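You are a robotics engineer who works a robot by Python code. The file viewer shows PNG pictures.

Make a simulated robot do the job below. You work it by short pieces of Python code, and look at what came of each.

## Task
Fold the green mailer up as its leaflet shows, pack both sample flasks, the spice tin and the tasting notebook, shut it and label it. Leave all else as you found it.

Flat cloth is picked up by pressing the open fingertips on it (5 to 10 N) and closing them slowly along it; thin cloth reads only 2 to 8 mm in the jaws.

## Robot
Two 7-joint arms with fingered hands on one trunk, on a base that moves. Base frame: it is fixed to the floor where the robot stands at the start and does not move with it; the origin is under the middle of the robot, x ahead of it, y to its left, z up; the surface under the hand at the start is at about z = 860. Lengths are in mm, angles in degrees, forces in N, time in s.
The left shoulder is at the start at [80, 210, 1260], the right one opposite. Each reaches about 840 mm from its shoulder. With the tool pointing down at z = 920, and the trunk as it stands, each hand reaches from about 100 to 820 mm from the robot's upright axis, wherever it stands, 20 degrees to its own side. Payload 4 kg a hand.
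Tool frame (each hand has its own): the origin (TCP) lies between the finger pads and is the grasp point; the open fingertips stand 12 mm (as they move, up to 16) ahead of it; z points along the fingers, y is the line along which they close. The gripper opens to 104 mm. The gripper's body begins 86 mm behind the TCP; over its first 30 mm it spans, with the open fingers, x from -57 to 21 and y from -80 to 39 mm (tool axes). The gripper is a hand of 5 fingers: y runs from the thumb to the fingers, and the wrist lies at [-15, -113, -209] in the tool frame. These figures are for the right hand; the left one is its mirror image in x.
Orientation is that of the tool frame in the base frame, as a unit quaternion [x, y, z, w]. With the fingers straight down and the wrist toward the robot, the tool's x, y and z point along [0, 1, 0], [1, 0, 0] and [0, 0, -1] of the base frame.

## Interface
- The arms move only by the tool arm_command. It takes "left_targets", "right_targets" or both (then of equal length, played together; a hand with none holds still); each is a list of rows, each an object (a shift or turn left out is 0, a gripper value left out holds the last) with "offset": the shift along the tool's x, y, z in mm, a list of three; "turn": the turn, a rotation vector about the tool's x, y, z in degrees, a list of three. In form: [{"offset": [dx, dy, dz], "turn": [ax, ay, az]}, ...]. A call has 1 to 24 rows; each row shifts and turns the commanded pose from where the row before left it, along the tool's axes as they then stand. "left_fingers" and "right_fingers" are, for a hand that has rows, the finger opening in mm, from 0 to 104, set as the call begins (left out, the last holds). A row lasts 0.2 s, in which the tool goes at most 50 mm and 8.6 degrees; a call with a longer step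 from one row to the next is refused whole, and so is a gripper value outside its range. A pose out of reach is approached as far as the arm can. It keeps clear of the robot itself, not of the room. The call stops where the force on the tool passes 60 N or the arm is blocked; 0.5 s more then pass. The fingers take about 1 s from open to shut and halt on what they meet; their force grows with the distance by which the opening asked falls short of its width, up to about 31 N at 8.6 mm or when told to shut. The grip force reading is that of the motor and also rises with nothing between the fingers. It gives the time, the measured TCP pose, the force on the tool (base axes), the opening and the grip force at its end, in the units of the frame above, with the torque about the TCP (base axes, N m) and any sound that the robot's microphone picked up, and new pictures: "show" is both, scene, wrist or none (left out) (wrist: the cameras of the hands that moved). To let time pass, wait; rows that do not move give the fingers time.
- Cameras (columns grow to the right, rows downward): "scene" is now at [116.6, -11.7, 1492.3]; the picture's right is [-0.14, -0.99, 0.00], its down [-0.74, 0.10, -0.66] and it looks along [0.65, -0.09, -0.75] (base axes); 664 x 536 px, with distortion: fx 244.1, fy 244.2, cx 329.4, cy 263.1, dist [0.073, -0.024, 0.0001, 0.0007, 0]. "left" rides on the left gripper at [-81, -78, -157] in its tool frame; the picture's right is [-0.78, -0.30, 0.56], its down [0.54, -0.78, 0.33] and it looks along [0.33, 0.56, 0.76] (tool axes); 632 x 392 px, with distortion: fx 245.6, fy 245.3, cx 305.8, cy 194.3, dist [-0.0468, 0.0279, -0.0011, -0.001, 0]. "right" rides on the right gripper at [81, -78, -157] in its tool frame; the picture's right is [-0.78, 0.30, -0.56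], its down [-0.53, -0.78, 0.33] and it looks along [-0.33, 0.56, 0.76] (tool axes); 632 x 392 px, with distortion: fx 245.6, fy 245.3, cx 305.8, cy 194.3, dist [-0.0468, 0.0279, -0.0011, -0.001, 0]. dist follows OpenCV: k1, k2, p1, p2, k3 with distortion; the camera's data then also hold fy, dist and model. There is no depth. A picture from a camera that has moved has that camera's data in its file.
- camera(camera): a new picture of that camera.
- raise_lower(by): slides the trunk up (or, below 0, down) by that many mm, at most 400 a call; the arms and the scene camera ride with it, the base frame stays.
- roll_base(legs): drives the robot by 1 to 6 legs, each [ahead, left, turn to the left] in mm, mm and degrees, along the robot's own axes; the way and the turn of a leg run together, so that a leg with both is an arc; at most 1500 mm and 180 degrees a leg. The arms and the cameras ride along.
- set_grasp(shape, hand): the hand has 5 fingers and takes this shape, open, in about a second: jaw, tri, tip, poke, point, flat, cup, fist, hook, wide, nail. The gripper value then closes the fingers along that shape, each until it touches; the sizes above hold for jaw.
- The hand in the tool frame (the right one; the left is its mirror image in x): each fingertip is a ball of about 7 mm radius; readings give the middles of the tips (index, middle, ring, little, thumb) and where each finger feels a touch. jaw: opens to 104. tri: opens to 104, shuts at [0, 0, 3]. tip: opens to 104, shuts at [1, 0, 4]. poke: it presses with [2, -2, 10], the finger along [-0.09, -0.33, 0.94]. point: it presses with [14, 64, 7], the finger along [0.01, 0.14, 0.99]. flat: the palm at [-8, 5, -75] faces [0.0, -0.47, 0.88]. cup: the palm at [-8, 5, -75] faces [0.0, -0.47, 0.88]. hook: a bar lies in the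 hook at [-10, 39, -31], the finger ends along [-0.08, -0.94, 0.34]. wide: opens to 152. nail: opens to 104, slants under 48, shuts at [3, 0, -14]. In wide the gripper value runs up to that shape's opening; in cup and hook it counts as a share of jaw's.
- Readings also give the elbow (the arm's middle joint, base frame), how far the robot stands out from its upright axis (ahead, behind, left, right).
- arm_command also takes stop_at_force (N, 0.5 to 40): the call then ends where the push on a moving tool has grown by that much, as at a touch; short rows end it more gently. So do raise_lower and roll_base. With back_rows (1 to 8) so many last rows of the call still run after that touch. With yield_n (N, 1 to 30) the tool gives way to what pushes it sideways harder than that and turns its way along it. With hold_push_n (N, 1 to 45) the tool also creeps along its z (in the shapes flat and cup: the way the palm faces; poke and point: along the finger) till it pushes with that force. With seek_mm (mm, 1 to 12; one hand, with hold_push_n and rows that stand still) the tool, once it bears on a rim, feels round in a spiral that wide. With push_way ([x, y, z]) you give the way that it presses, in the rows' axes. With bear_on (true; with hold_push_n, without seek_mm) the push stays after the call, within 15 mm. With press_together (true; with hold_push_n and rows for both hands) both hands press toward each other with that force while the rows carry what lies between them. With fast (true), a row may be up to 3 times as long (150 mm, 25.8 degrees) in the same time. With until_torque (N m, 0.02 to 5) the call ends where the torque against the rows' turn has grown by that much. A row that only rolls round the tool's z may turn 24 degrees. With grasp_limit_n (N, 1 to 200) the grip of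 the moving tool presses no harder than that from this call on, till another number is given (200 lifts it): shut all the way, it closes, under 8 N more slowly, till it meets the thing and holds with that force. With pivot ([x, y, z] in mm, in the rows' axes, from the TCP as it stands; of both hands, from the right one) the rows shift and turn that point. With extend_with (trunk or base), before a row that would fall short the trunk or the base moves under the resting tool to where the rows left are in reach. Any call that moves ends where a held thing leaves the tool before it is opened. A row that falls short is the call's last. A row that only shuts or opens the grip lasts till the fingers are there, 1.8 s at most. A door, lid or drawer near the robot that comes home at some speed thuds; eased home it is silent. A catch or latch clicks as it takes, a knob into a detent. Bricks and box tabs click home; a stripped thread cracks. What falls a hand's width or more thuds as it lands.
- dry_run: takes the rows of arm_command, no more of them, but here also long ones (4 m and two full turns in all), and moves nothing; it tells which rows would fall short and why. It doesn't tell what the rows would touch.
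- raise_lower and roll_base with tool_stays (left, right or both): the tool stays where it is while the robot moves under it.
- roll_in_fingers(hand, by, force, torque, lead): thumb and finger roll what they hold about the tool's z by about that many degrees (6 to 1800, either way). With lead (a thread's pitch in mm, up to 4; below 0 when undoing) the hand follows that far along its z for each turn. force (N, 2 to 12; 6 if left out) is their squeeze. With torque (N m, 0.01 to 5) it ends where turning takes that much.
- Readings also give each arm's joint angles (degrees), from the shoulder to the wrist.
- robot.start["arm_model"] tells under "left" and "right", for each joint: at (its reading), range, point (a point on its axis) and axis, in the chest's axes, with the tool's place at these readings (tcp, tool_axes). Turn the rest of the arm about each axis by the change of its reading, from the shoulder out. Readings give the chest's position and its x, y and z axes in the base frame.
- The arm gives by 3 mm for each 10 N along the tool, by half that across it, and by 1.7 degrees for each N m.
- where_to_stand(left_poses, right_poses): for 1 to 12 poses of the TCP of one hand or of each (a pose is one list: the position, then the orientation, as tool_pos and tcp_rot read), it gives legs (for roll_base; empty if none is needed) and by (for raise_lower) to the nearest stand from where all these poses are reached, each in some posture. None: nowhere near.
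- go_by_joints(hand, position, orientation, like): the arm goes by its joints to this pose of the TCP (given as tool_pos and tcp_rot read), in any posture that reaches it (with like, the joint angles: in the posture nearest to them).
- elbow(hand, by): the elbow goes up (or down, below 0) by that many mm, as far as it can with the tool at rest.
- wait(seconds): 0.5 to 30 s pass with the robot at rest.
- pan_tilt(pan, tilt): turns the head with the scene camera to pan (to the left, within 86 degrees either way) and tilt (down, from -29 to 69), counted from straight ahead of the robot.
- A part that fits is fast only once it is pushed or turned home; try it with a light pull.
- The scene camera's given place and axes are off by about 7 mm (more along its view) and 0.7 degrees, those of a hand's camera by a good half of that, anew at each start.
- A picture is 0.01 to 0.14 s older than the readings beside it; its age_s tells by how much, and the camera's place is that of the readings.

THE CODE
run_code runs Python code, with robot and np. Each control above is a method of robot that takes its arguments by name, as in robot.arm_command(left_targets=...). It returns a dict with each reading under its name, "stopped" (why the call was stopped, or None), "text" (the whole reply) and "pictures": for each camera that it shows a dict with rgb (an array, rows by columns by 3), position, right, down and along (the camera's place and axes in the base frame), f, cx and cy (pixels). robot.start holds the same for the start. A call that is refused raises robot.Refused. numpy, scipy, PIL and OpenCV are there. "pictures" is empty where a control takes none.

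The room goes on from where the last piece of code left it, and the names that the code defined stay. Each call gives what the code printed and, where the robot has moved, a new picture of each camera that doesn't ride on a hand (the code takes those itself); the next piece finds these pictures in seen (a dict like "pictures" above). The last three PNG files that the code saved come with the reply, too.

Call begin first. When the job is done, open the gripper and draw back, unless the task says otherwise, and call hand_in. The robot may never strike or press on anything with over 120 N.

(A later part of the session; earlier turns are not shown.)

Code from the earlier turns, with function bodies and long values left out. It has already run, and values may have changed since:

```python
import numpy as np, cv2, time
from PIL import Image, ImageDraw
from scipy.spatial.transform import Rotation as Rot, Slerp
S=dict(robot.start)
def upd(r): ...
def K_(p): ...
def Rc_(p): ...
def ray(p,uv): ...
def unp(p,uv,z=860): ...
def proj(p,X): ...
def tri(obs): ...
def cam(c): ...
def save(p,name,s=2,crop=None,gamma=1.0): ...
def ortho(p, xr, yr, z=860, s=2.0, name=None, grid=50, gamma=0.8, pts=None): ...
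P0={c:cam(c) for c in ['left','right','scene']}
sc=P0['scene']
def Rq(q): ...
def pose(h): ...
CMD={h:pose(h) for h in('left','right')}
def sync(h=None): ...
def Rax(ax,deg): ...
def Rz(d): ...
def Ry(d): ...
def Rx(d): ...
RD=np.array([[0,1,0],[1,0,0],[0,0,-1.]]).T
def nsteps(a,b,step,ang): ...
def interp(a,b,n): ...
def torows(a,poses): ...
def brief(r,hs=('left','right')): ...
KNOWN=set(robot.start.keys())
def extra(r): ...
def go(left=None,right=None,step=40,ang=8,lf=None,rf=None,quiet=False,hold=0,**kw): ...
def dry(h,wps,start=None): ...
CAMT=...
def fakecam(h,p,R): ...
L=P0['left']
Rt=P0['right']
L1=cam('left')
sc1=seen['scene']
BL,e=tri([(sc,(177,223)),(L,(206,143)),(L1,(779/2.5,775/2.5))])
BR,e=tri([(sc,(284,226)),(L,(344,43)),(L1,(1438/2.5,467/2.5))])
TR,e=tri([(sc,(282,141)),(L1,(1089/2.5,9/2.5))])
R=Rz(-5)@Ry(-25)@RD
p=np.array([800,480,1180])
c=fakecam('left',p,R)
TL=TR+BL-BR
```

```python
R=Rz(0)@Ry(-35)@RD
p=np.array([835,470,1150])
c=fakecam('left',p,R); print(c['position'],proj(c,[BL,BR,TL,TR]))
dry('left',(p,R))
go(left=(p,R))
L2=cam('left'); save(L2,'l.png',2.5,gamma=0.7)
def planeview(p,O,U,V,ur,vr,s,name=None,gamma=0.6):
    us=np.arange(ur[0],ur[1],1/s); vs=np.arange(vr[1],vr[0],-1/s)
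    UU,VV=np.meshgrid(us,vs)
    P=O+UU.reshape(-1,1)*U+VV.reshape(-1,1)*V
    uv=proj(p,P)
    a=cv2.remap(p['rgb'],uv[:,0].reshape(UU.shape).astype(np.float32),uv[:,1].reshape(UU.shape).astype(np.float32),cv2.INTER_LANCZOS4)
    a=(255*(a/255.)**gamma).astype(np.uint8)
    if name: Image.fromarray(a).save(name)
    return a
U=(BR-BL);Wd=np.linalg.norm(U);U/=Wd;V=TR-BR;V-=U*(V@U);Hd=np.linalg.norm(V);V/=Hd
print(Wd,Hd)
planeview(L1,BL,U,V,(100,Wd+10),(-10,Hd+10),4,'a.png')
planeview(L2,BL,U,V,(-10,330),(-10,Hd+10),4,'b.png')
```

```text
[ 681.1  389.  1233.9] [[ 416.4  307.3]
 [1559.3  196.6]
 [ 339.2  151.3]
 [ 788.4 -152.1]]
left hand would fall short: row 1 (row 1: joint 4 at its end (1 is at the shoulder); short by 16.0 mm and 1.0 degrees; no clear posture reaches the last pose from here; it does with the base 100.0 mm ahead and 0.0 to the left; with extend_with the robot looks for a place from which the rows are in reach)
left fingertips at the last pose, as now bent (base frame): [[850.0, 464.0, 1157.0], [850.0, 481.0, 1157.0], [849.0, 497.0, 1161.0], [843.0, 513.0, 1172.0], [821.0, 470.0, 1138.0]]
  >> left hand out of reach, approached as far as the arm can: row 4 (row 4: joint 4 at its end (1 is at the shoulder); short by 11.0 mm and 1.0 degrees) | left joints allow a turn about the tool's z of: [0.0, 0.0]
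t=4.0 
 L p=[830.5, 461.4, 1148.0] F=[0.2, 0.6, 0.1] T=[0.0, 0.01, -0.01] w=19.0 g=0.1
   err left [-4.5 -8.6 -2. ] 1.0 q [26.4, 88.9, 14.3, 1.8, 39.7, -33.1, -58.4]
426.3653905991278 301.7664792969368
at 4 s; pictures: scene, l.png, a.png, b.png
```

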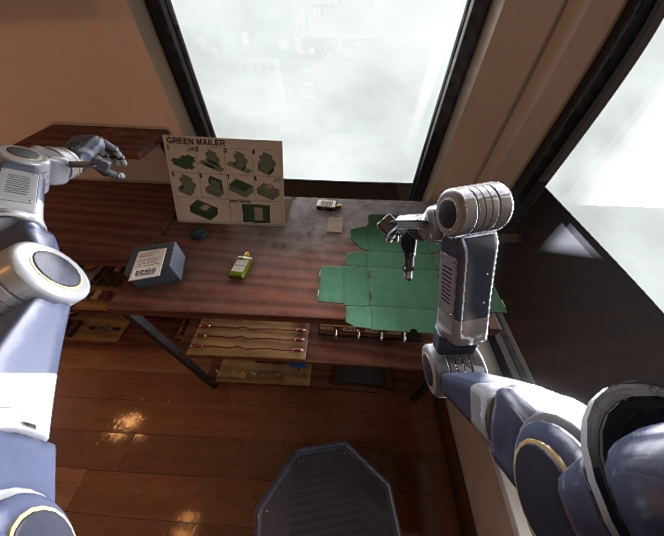

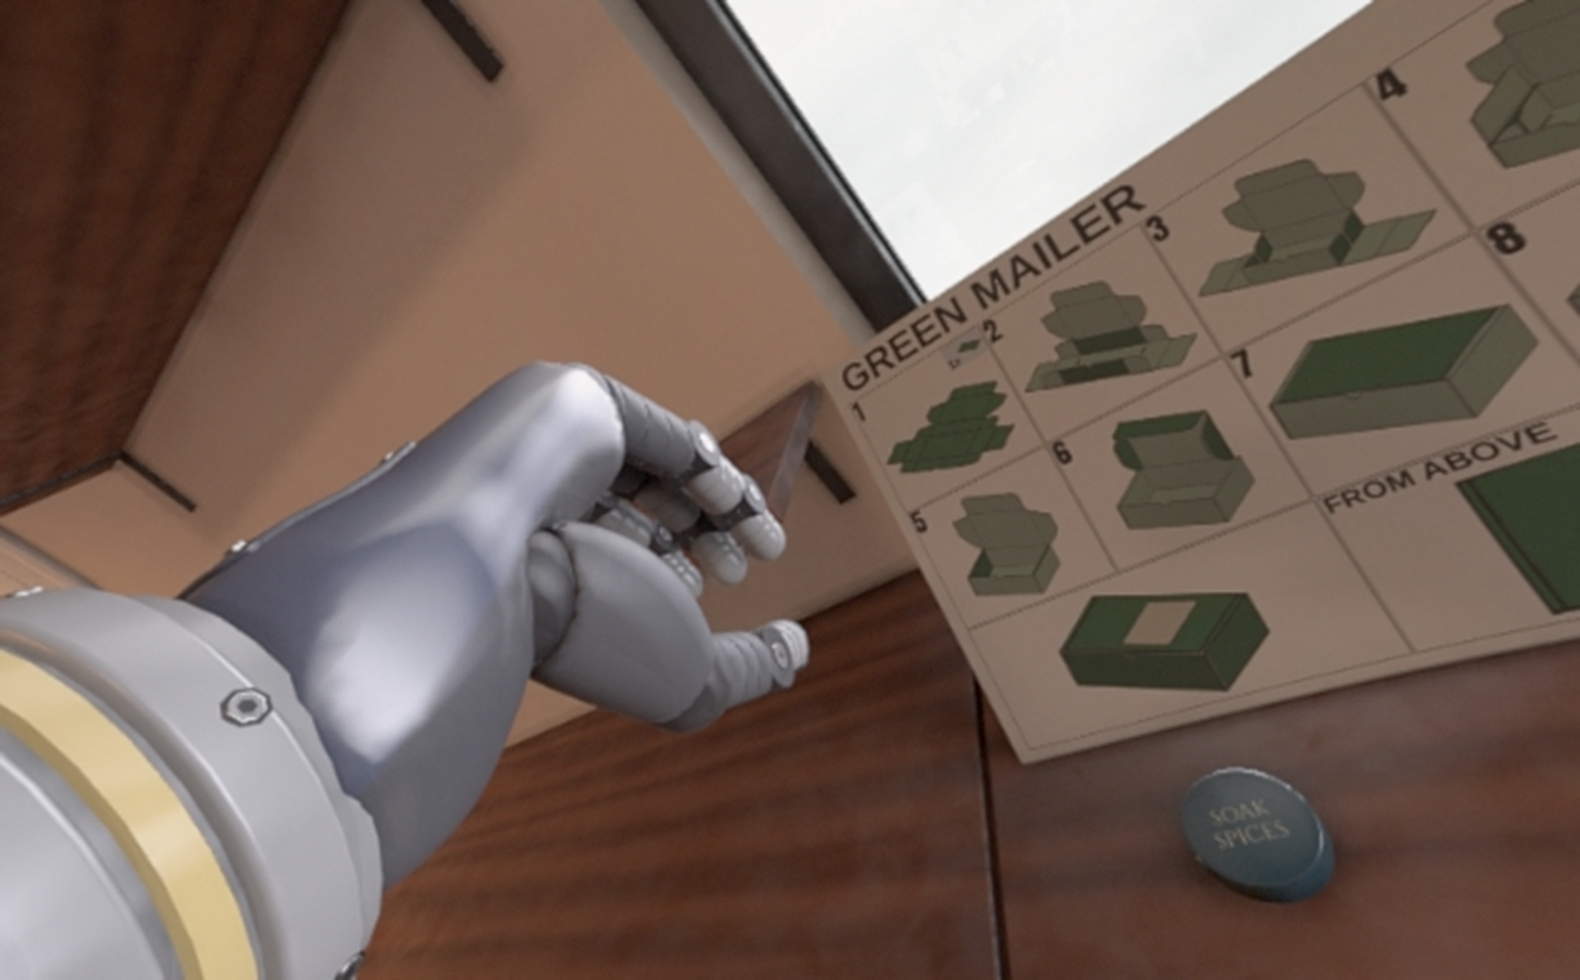

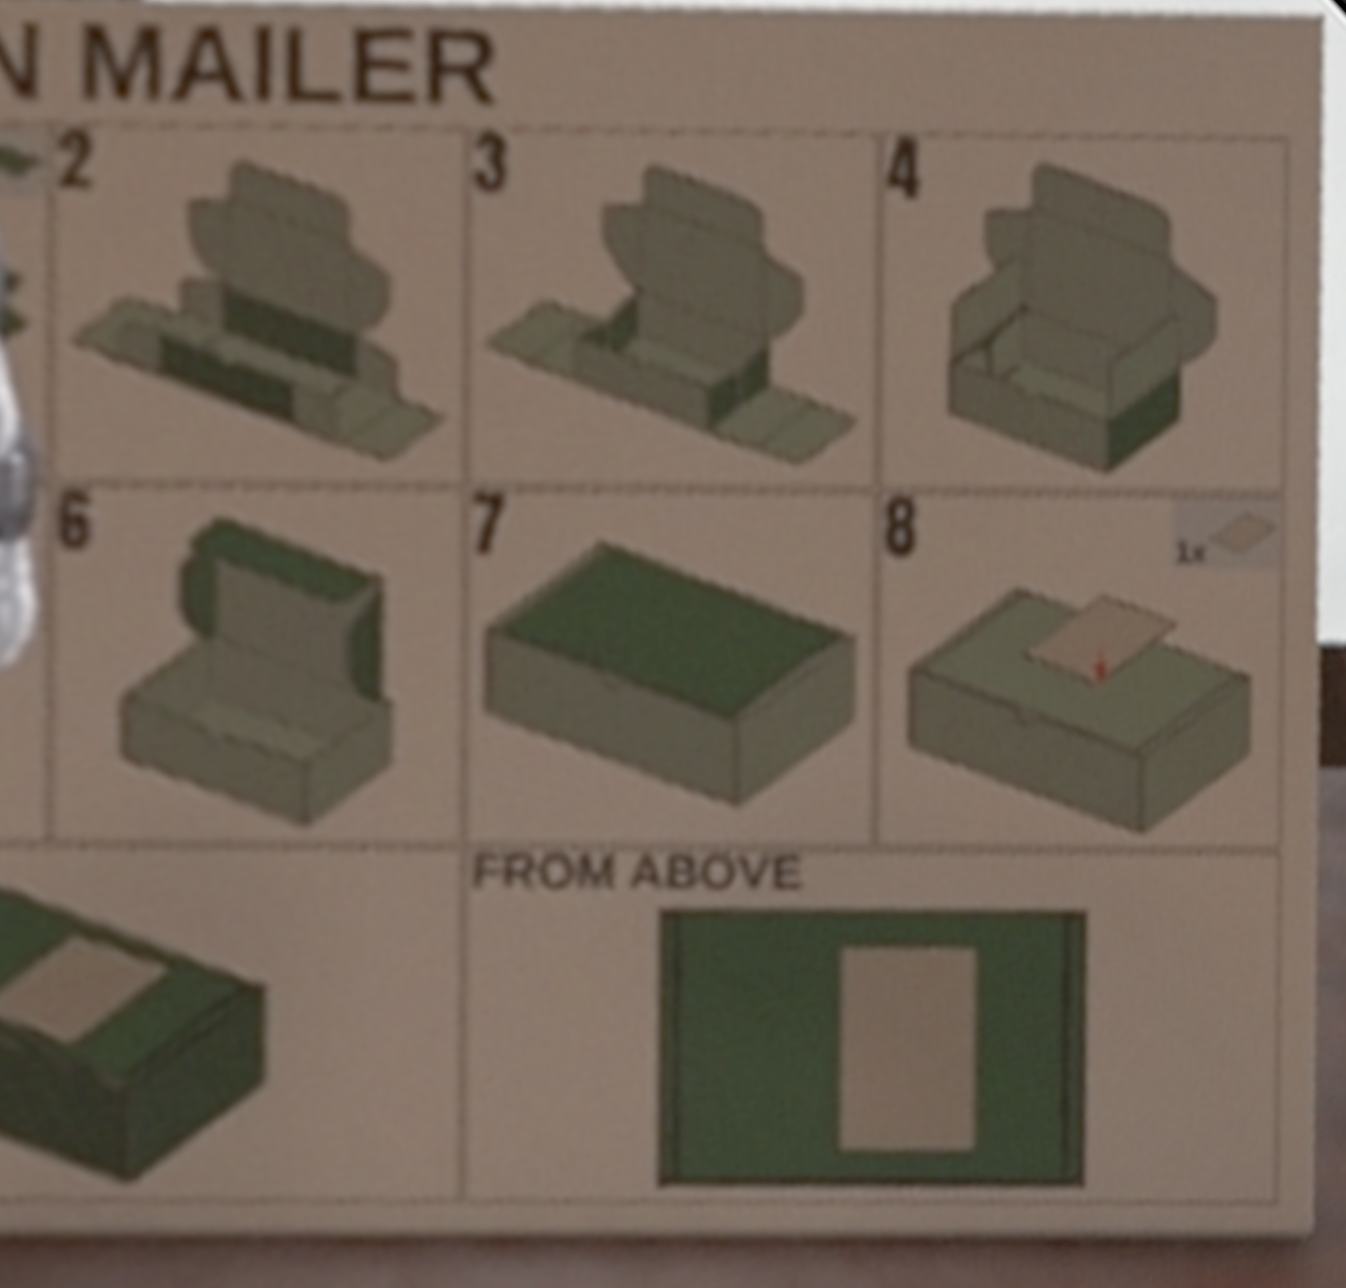

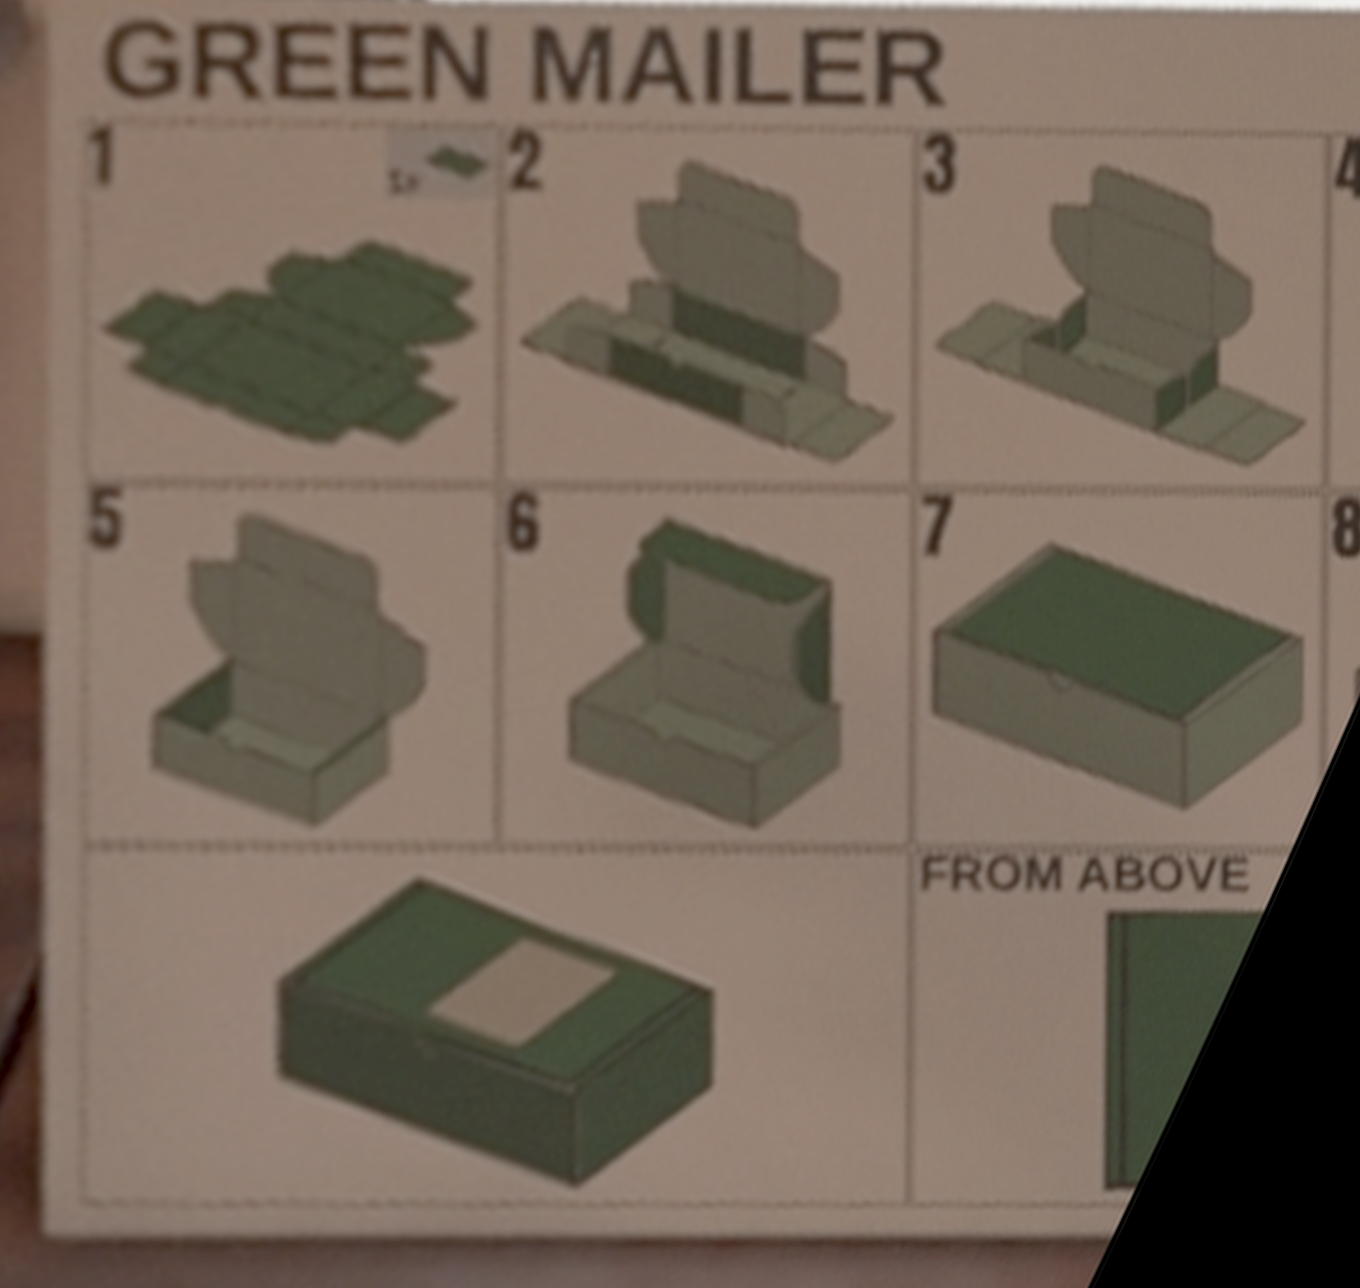

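```python
sync('left')
go(left=[([700,430,1150],Rz(0)@Ry(-25)@RD),([520,380,1120],RD)])
L3=cam('left')
r=upd(robot.pan_tilt(pan=-50,tilt=45)); a=r['pictures']['scene']; save(a,'a.png',2,gamma=0.7); SC_R=a
r=upd(robot.pan_tilt(pan=35,tilt=40)); a=r['pictures']['scene']; save(a,'b.png',2,gamma=0.7); SC_L=a
save(L3,'l.png',2,gamma=0.7)
```

```text
>> left joints allow a turn about the tool's z of: [110.0, -160.0]
t=7.0 
 L p=[518.1, 377.3, 1115.5] F=[-0.4, -0.2, 0.3] T=[-0.02, 0.0, -0.04] w=19.0 g=0.0
   err left [-1.9 -2.7 -4.5] 0.5 q [28.7, 52.6, 0.8, 95.2, 17.8, -113.2, -16.8]
at 10 s; pictures: scene, a.png, b.png, l.png
```

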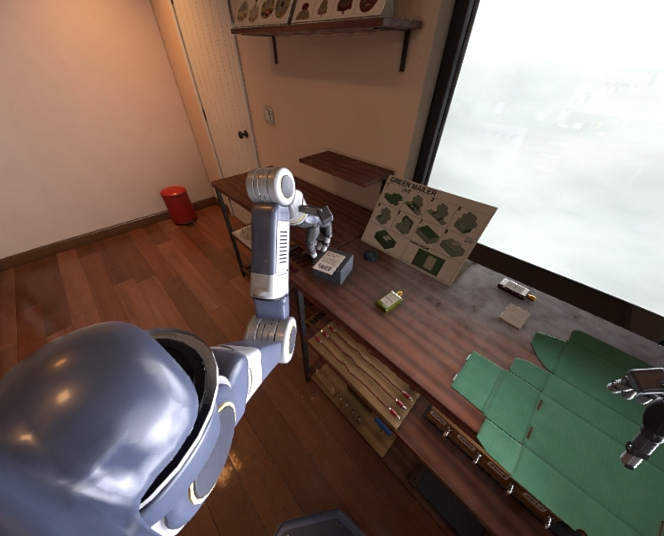

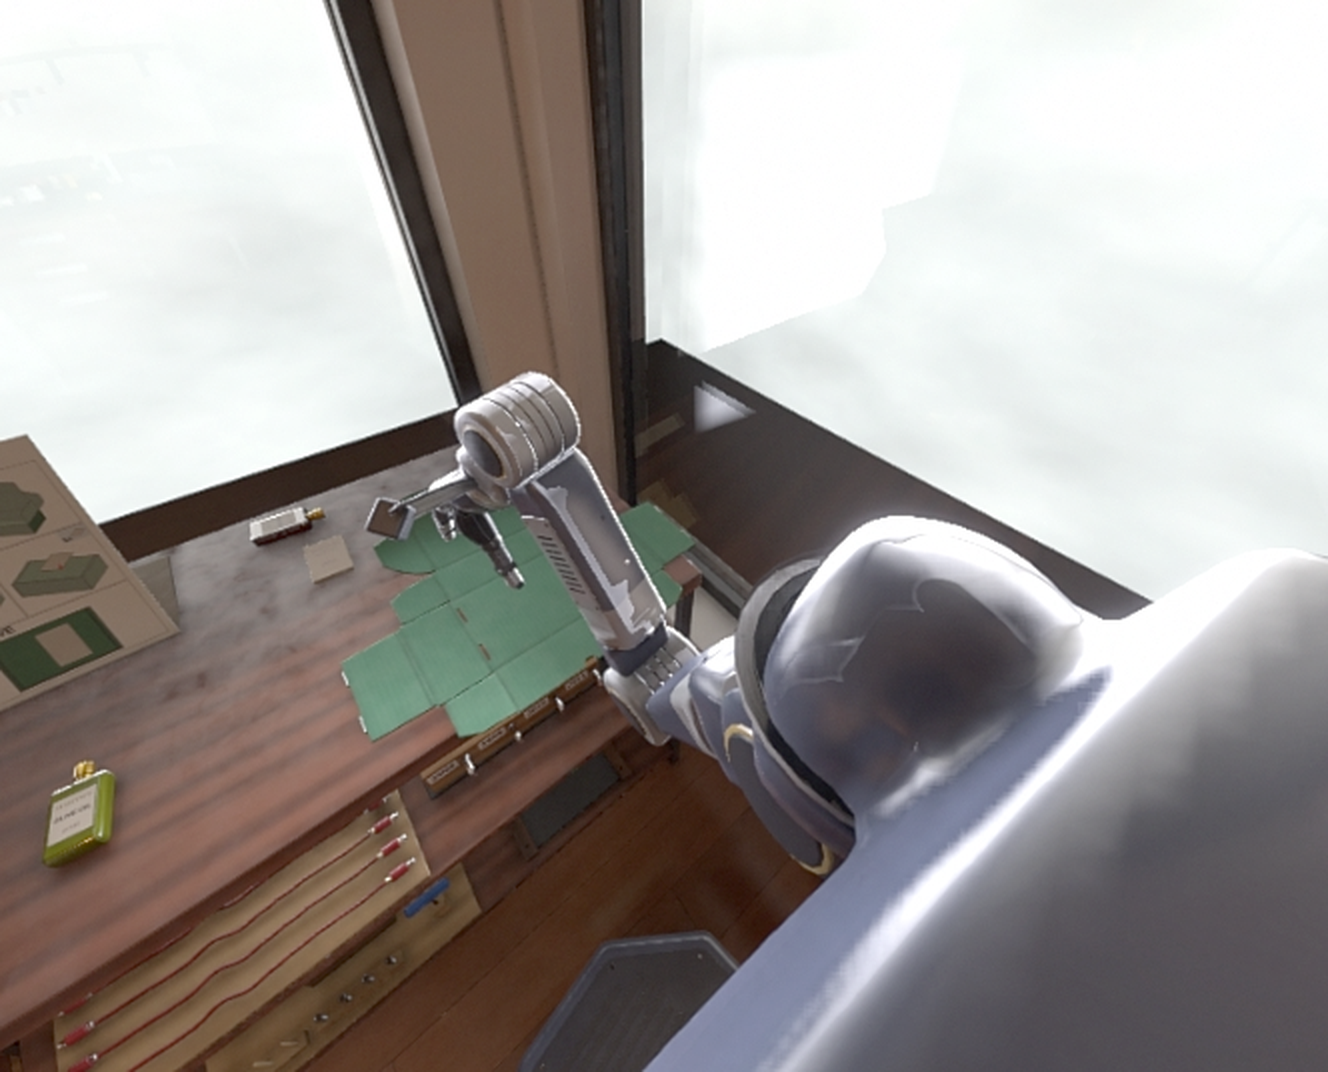

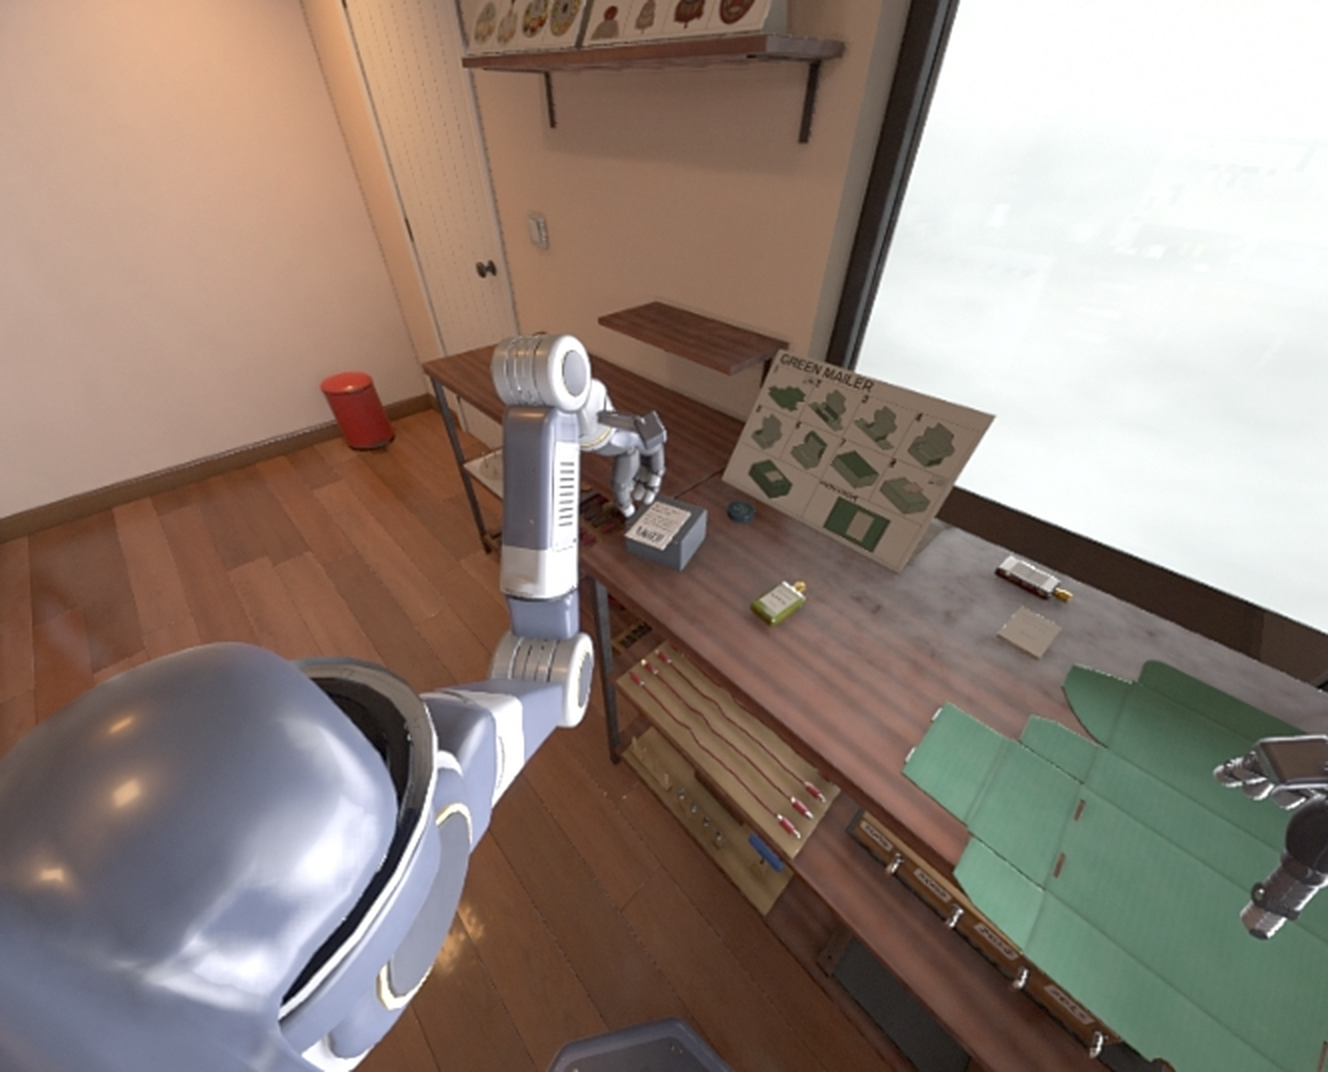

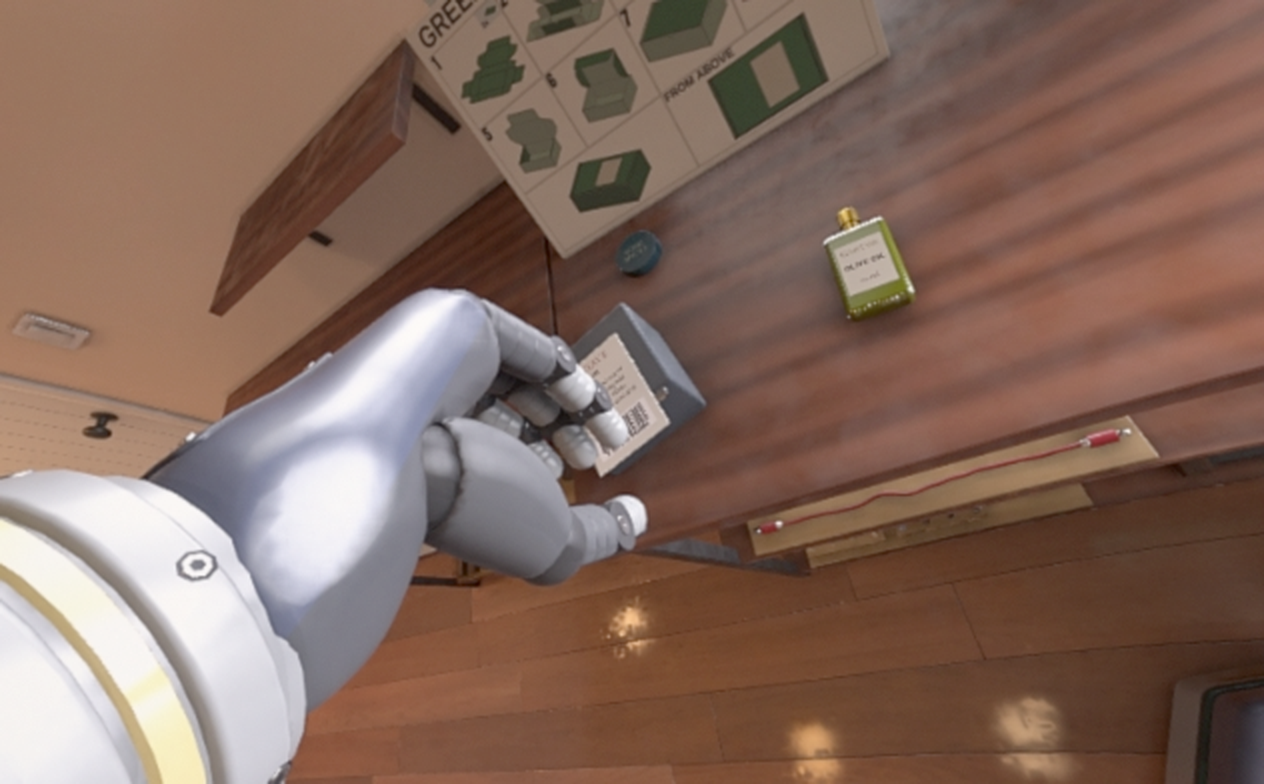

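```python
upd(robot.pan_tilt(pan=-15,tilt=52))
go(left=[([560,100,1000],RD),([560,80,900],Rz(-10)@RD)],right=[([430,-260,1080],RD)],lf=0)
r=go(left=([560,80,855],None),step=3,stop_at_force=3)
print(r['text'])
p,R=pose('left'); print(p+np.array(S['left_fingertips'])@R.T)
go(left=([560,80,900],None))
```

```text
>> left joints allow a turn about the tool's z of: [120.0, -130.0] | right joints allow a turn about the tool's z of: [80.0, -180.0]
t=15.3 
 L p=[564.4, 78.1, 898.8] F=[0.5, -0.4, 0.2] T=[-0.01, 0.0, -0.03] w=0.1 g=31.0 
 R p=[429.8, -261.3, 1081.2] F=[0.1, 0.3, 0.8] T=[0.0, 0.01, 0.02] w=103.5 g=0.0
   err left [ 4.4 -1.9 -1.2] 0.6 q [-2.2, 26.5, -17.2, 85.4, 1.1, -73.9, 10.8]
   err right [-0.2 -1.3  1.2] 0.1 q [46.2, 41.1, -34.6, 124.5, 32.0, -115.8, 14.4]
  >> left joints allow a turn about the tool's z of: [120.0, -120.0] | stopped in row 10 (left hand): the force on the tool changed by as much as was asked; the commanded pose now lies on the row's line, as far along as the tool got
t=17.9 STOP:stopped in row 10 (left hand): the force on the tool changed by as much as was asked; the commanded pose now lies on the row's line, as far along as the tool got 
 L p=[564.8, 78.3, 872.9] F=[0.0, 0.8, 0.7] T=[0.01, -0.02, 0.0] w=0.1 g=31.1
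   err left [0. 0. 0.] 0.0 q [-2.2, 24.5, -17.2, 82.9, 0.6, -69.5, 10.8]
time_s: 17.9
left_tool_pos: [564.8, 78.3, 872.9]
left_tcp_rot: [0.763, 0.646, 0.002, 0.003]
left_wrist_force: [0.0, 0.8, 0.7]
left_torque: [0.01, -0.02, 0.0]
left_width: 0.1
left_grasp_force: 31.1
left_shape: jaw
left_fingertips: [[-9.4, 6.8, 5.4], [7.6, 2.6, 2.4], [27.7, 3.8, -0.3], [42.5, 6.2, -11.9], [-2.5, 7.5, -1.2]]
left_joint angles: [-2.2, 24.5, -17.2, 82.9, 0.6, -69.5, 10.8]
left_elbow: [187.5, 212.0, 977.4]
right_tool_pos: [429.9, -261.2, 1081.0]
right_tcp_rot: [0.707, 0.707, 0.0, -0.001]
right_wrist_force: [-0.2, 0.3, 0.0]
right_torque: [0.01, -0.03, -0.02]
right_width: 103.5
right_grasp_force: 0.0
right_shape: jaw
right_fingertips: [[6.3, 57.7, 3.3], [-11.0, 59.3, 2.9], [-27.9, 59.1, 0.2], [-43.1, 56.4, -19.2], [-0.2, -59.1, 2.3]]
right_joint angles: [46.2, 41.0, -34.6, 124.5, 32.0, -115.8, 14.4]
right_elbow: [199.4, -351.6, 1023.3]
left joints allow a turn about the tool's z of: [120.0, -120.0]
trunk travel left (down, up): [-635.0, 205.0]
robot x, y, heading: [0.7, 3.0, -0.0]
stands out: [611.0, 270.0, 276.0, 419.0]
chest position: [3.1, -1.7, 1260.5]
chest axes: [[1.0, 0.0, -0.0024], [0.0, 1.0, 0.0007], [0.0024, -0.0007, 1.0]]
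head pan, tilt: [-15.0, 52.0]
stopped in row 10 (left hand): the force on the tool changed by as much as was asked; the commanded pose now lies on the row's line, as far along as the tool got
[[570.   67.9 867.6]
 [568.6  85.4 870.5]
 [573.1 105.  873.2]
 [577.8 119.2 884.8]
 [571.8  74.6 874.2]]
  >> left joints allow a turn about the tool's z of: [130.0, -130.0]
t=18.6 
 L p=[557.0, 79.0, 899.3] F=[-0.3, 0.1, -0.1] T=[-0.05, 0.02, 0.0] w=0.1 g=30.6
   err left [-3.  -1.  -0.7] 0.0 q [-2.2, 25.3, -17.0, 87.1, 0.8, -74.5, 10.6]
at 19 s; pictures: scene
```

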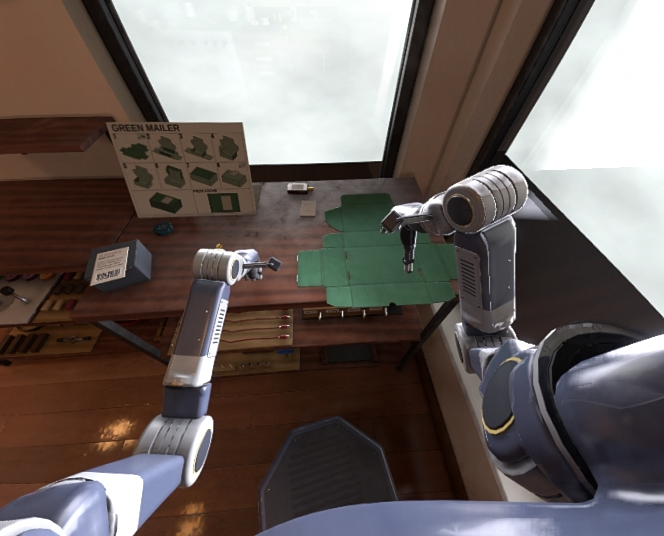

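```python
for tp in [[560,80,930],[600,80,930],[560,80,930],[560,120,930],[560,80,930],[520,80,930],[560,80,930]]:
    r=go(left=(tp,None),quiet=True); p,R=pose('left'); 
    r=upd(robot.wait(seconds=0.5)); p2,R2=pose('left')
    print(tp,p-tp,p2-tp,np.degrees(Rot.from_matrix(R2@CMD['left'][1].T).as_rotvec()),S['chest position'])
```

```text
>> left joints allow a turn about the tool's z of: [140.0, -140.0]
[560, 80, 930] [-1.6 -0.3 -0.9] [-1.4 -0.3 -1.2] [0. 0. 0.] [3.0, -1.7, 1260.5]
  >> left joints allow a turn about the tool's z of: [110.0, -110.0]
[600, 80, 930] [-1.5  0.8 -3.3] [-1.4  0.8 -3.5] [ 0.   0.2 -0. ] [3.2, -1.7, 1260.5]
  >> left joints allow a turn about the tool's z of: [140.0, -140.0]
[560, 80, 930] [-2.5 -0.3 -3.1] [-2.8 -0.5 -2.1] [0. 0. 0.] [2.7, -1.7, 1260.5]
  >> left joints allow a turn about the tool's z of: [140.0, -150.0]
[560, 120, 930] [-1.2 -0.3 -4.8] [-1.1 -0.7 -4.4] [0. 0. 0.] [2.9, -1.4, 1260.5]
  >> left joints allow a turn about the tool's z of: [140.0, -140.0]
[560, 80, 930] [-2.3 -0.7 -3. ] [-2.1 -0.7 -2.9] [0. 0. 0.] [3.0, -1.8, 1260.5]
  >> left joints allow a turn about the tool's z of: [190.0, -170.0]
[520, 80, 930] [-1.7  0.1 -2.6] [-1.8  0.1 -2.6] [ 0.   0.2 -0. ] [2.8, -1.7, 1260.5]
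  >> left joints allow a turn about the tool's z of: [130.0, -140.0]
[560, 80, 930] [-0.2 -1.4 -2.3] [-0.2 -1.  -2.5] [ 0.   0.2 -0. ] [3.0, -1.7, 1260.5]
at 29 s; pictures: scene
```

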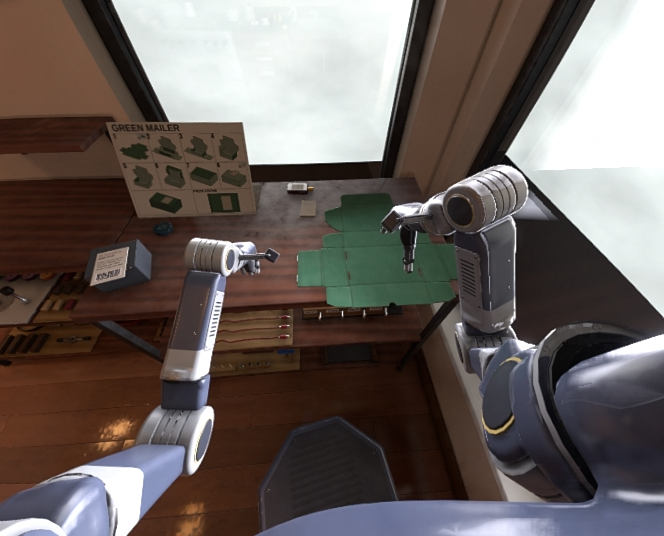

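```python
def blend(h,k=0.6):
    p,R=pose(h); q,Q=CMD[h]
    CMD[h]=(q+k*(p-q), Q@Rot.from_rotvec(k*Rot.from_matrix(Q.T@R).as_rotvec()).as_matrix())
def extra(r):
    L=[l for l in r['text'].split('\n') if l.split(':')[0] not in KNOWN and 'joints allow' not in l and not l.startswith('stopped in row')]
    if L: print('  >>',' | '.join(L))
def mv(left=None,right=None,**kw):
    r=go(left=left,right=right,**kw)
    if not r['stopped']:
        for h,w in(('left',left),('right',right)):
            if w is not None: blend(h)
    return r
blend('left');
V_={}
mv(left=([600,60,930],Rz(-75)@Ry(-25)@RD),lf=40)
V_['l1']=cam('left'); save(V_['l1'],'a.png',2,gamma=0.8)
mv(right=([520,-300,960],Rz(10)@RD),rf=10)
V_['r1']=cam('right'); save(V_['r1'],'b.png',2,gamma=0.8)
mv(right=([700,-330,960],Rz(10)@RD))
V_['r2']=cam('right'); save(V_['r2'],'c.png',2,gamma=0.8)
```

```text
t=31.1 
 L p=[598.2, 60.1, 929.2] F=[-0.2, -0.1, -0.7] T=[-0.01, 0.0, 0.0] w=37.8 g=0.1
   err left [-1.8  0.1 -0.8] 0.6 q [9.6, 42.7, -10.7, 53.4, 67.2, -80.6, -78.5]
t=32.3 
 R p=[517.9, -299.4, 961.8] F=[0.0, 1.3, -0.4] T=[0.0, 0.01, 0.0] w=29.2 g=0.0
   err right [-2.1  0.6  1.8] 0.2 q [49.8, 31.4, -38.3, 98.9, 30.5, -86.1, -11.2]
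t=34.2 
 R p=[701.1, -331.8, 960.3] F=[1.1, -0.3, 0.3] T=[-0.01, 0.0, 0.0] w=8.6 g=0.0
   err right [ 1.1 -1.8  0.3] 0.2 q [29.2, 61.2, -32.7, 45.0, 39.6, -64.8, -17.6]
at 34 s; pictures: scene, a.png, b.png, c.png
```

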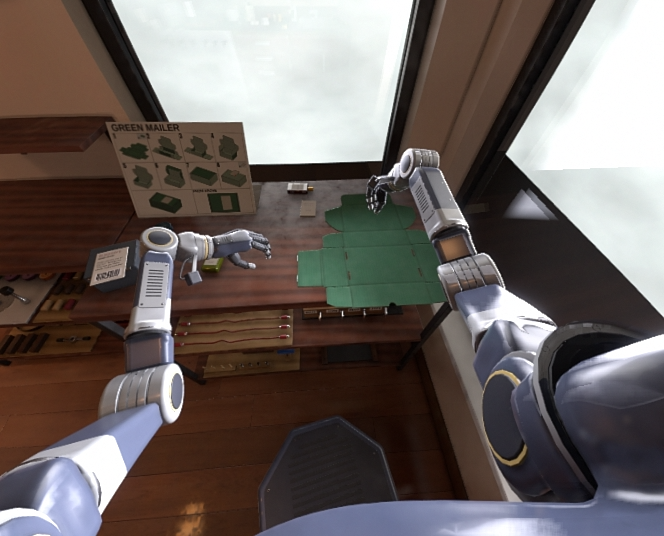

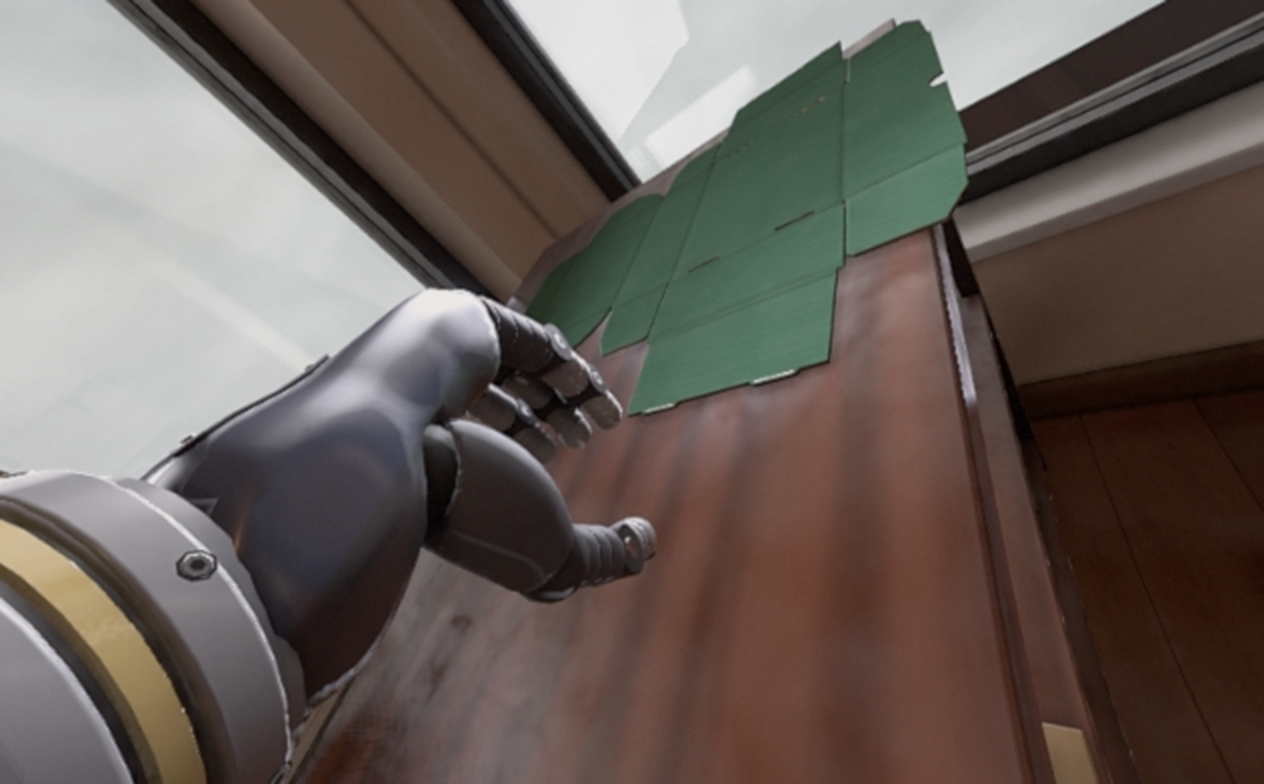

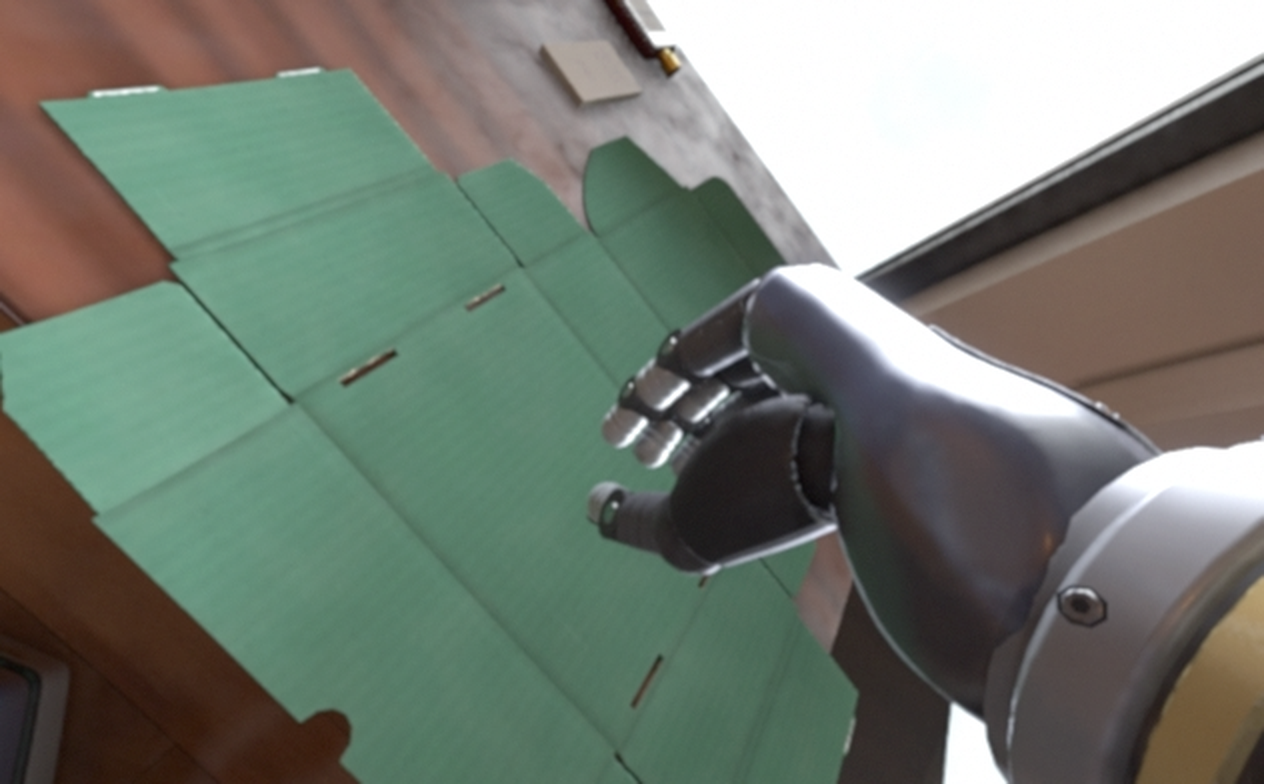

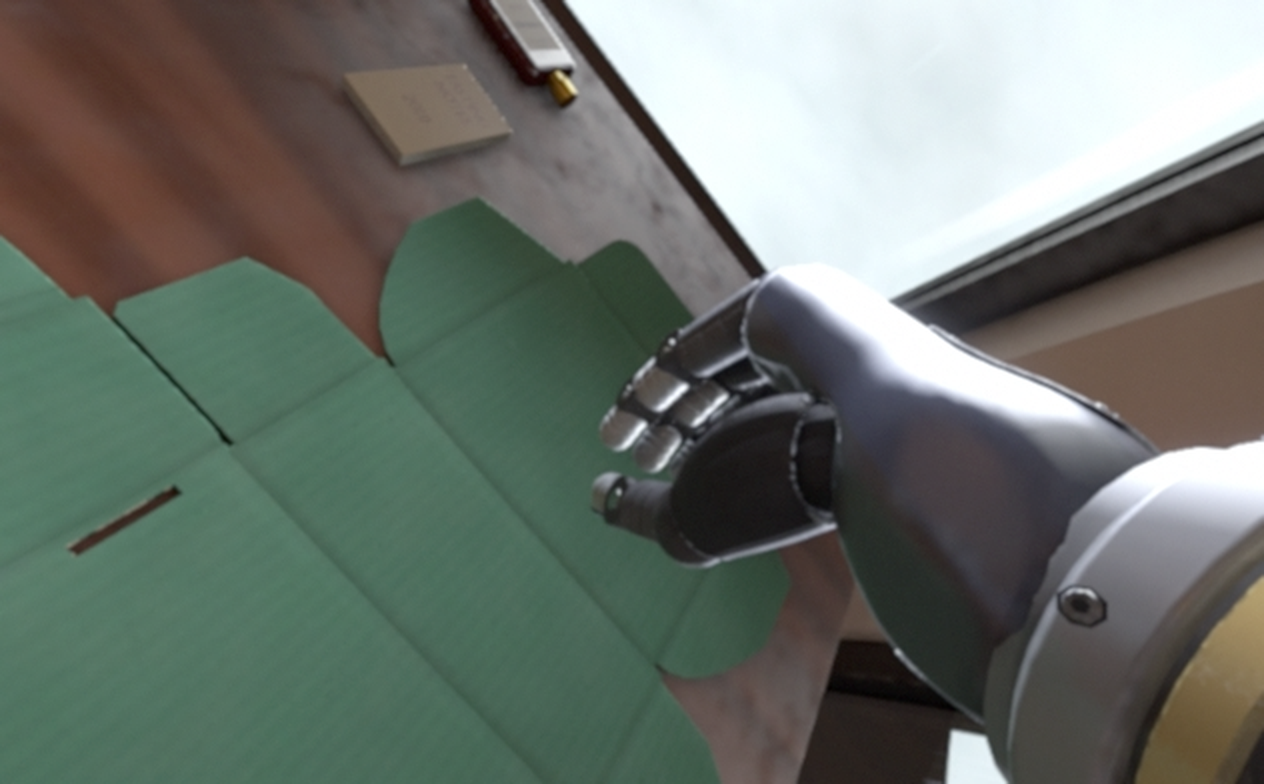

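```python
V_['s1']=seen['scene']
def orthoF(p,O,th,ur,vr,z=862,s=2.0,name=None,grid=50,gamma=0.8,contrast=1.0):
    # frame with origin O, heading th ; up=+u, left=+v
    Rm=Rz(th); q=dict(p)
    q['position']=Rm.T@(np.array(p['position'])-np.array([O[0],O[1],0]))
    for k in('right','down','along'): q[k]=Rm.T@np.array(p[k])
    return ortho(q,ur,vr,z=z,s=s,name=name,grid=grid,gamma=gamma)
O0=(550,-310)
orthoF(V_['r1'],O0,-10,(-180,400),(-310,310),s=2,name='a.png',grid=25)
orthoF(V_['r2'],O0,-10,(-100,480),(-310,310),s=2,name='b.png',grid=25)
orthoF(V_['s1'],O0,-10,(-180,400),(-310,310),s=2,name='c.png',grid=25)
```

```text
at 34 s; pictures: a.png, b.png, c.png
```

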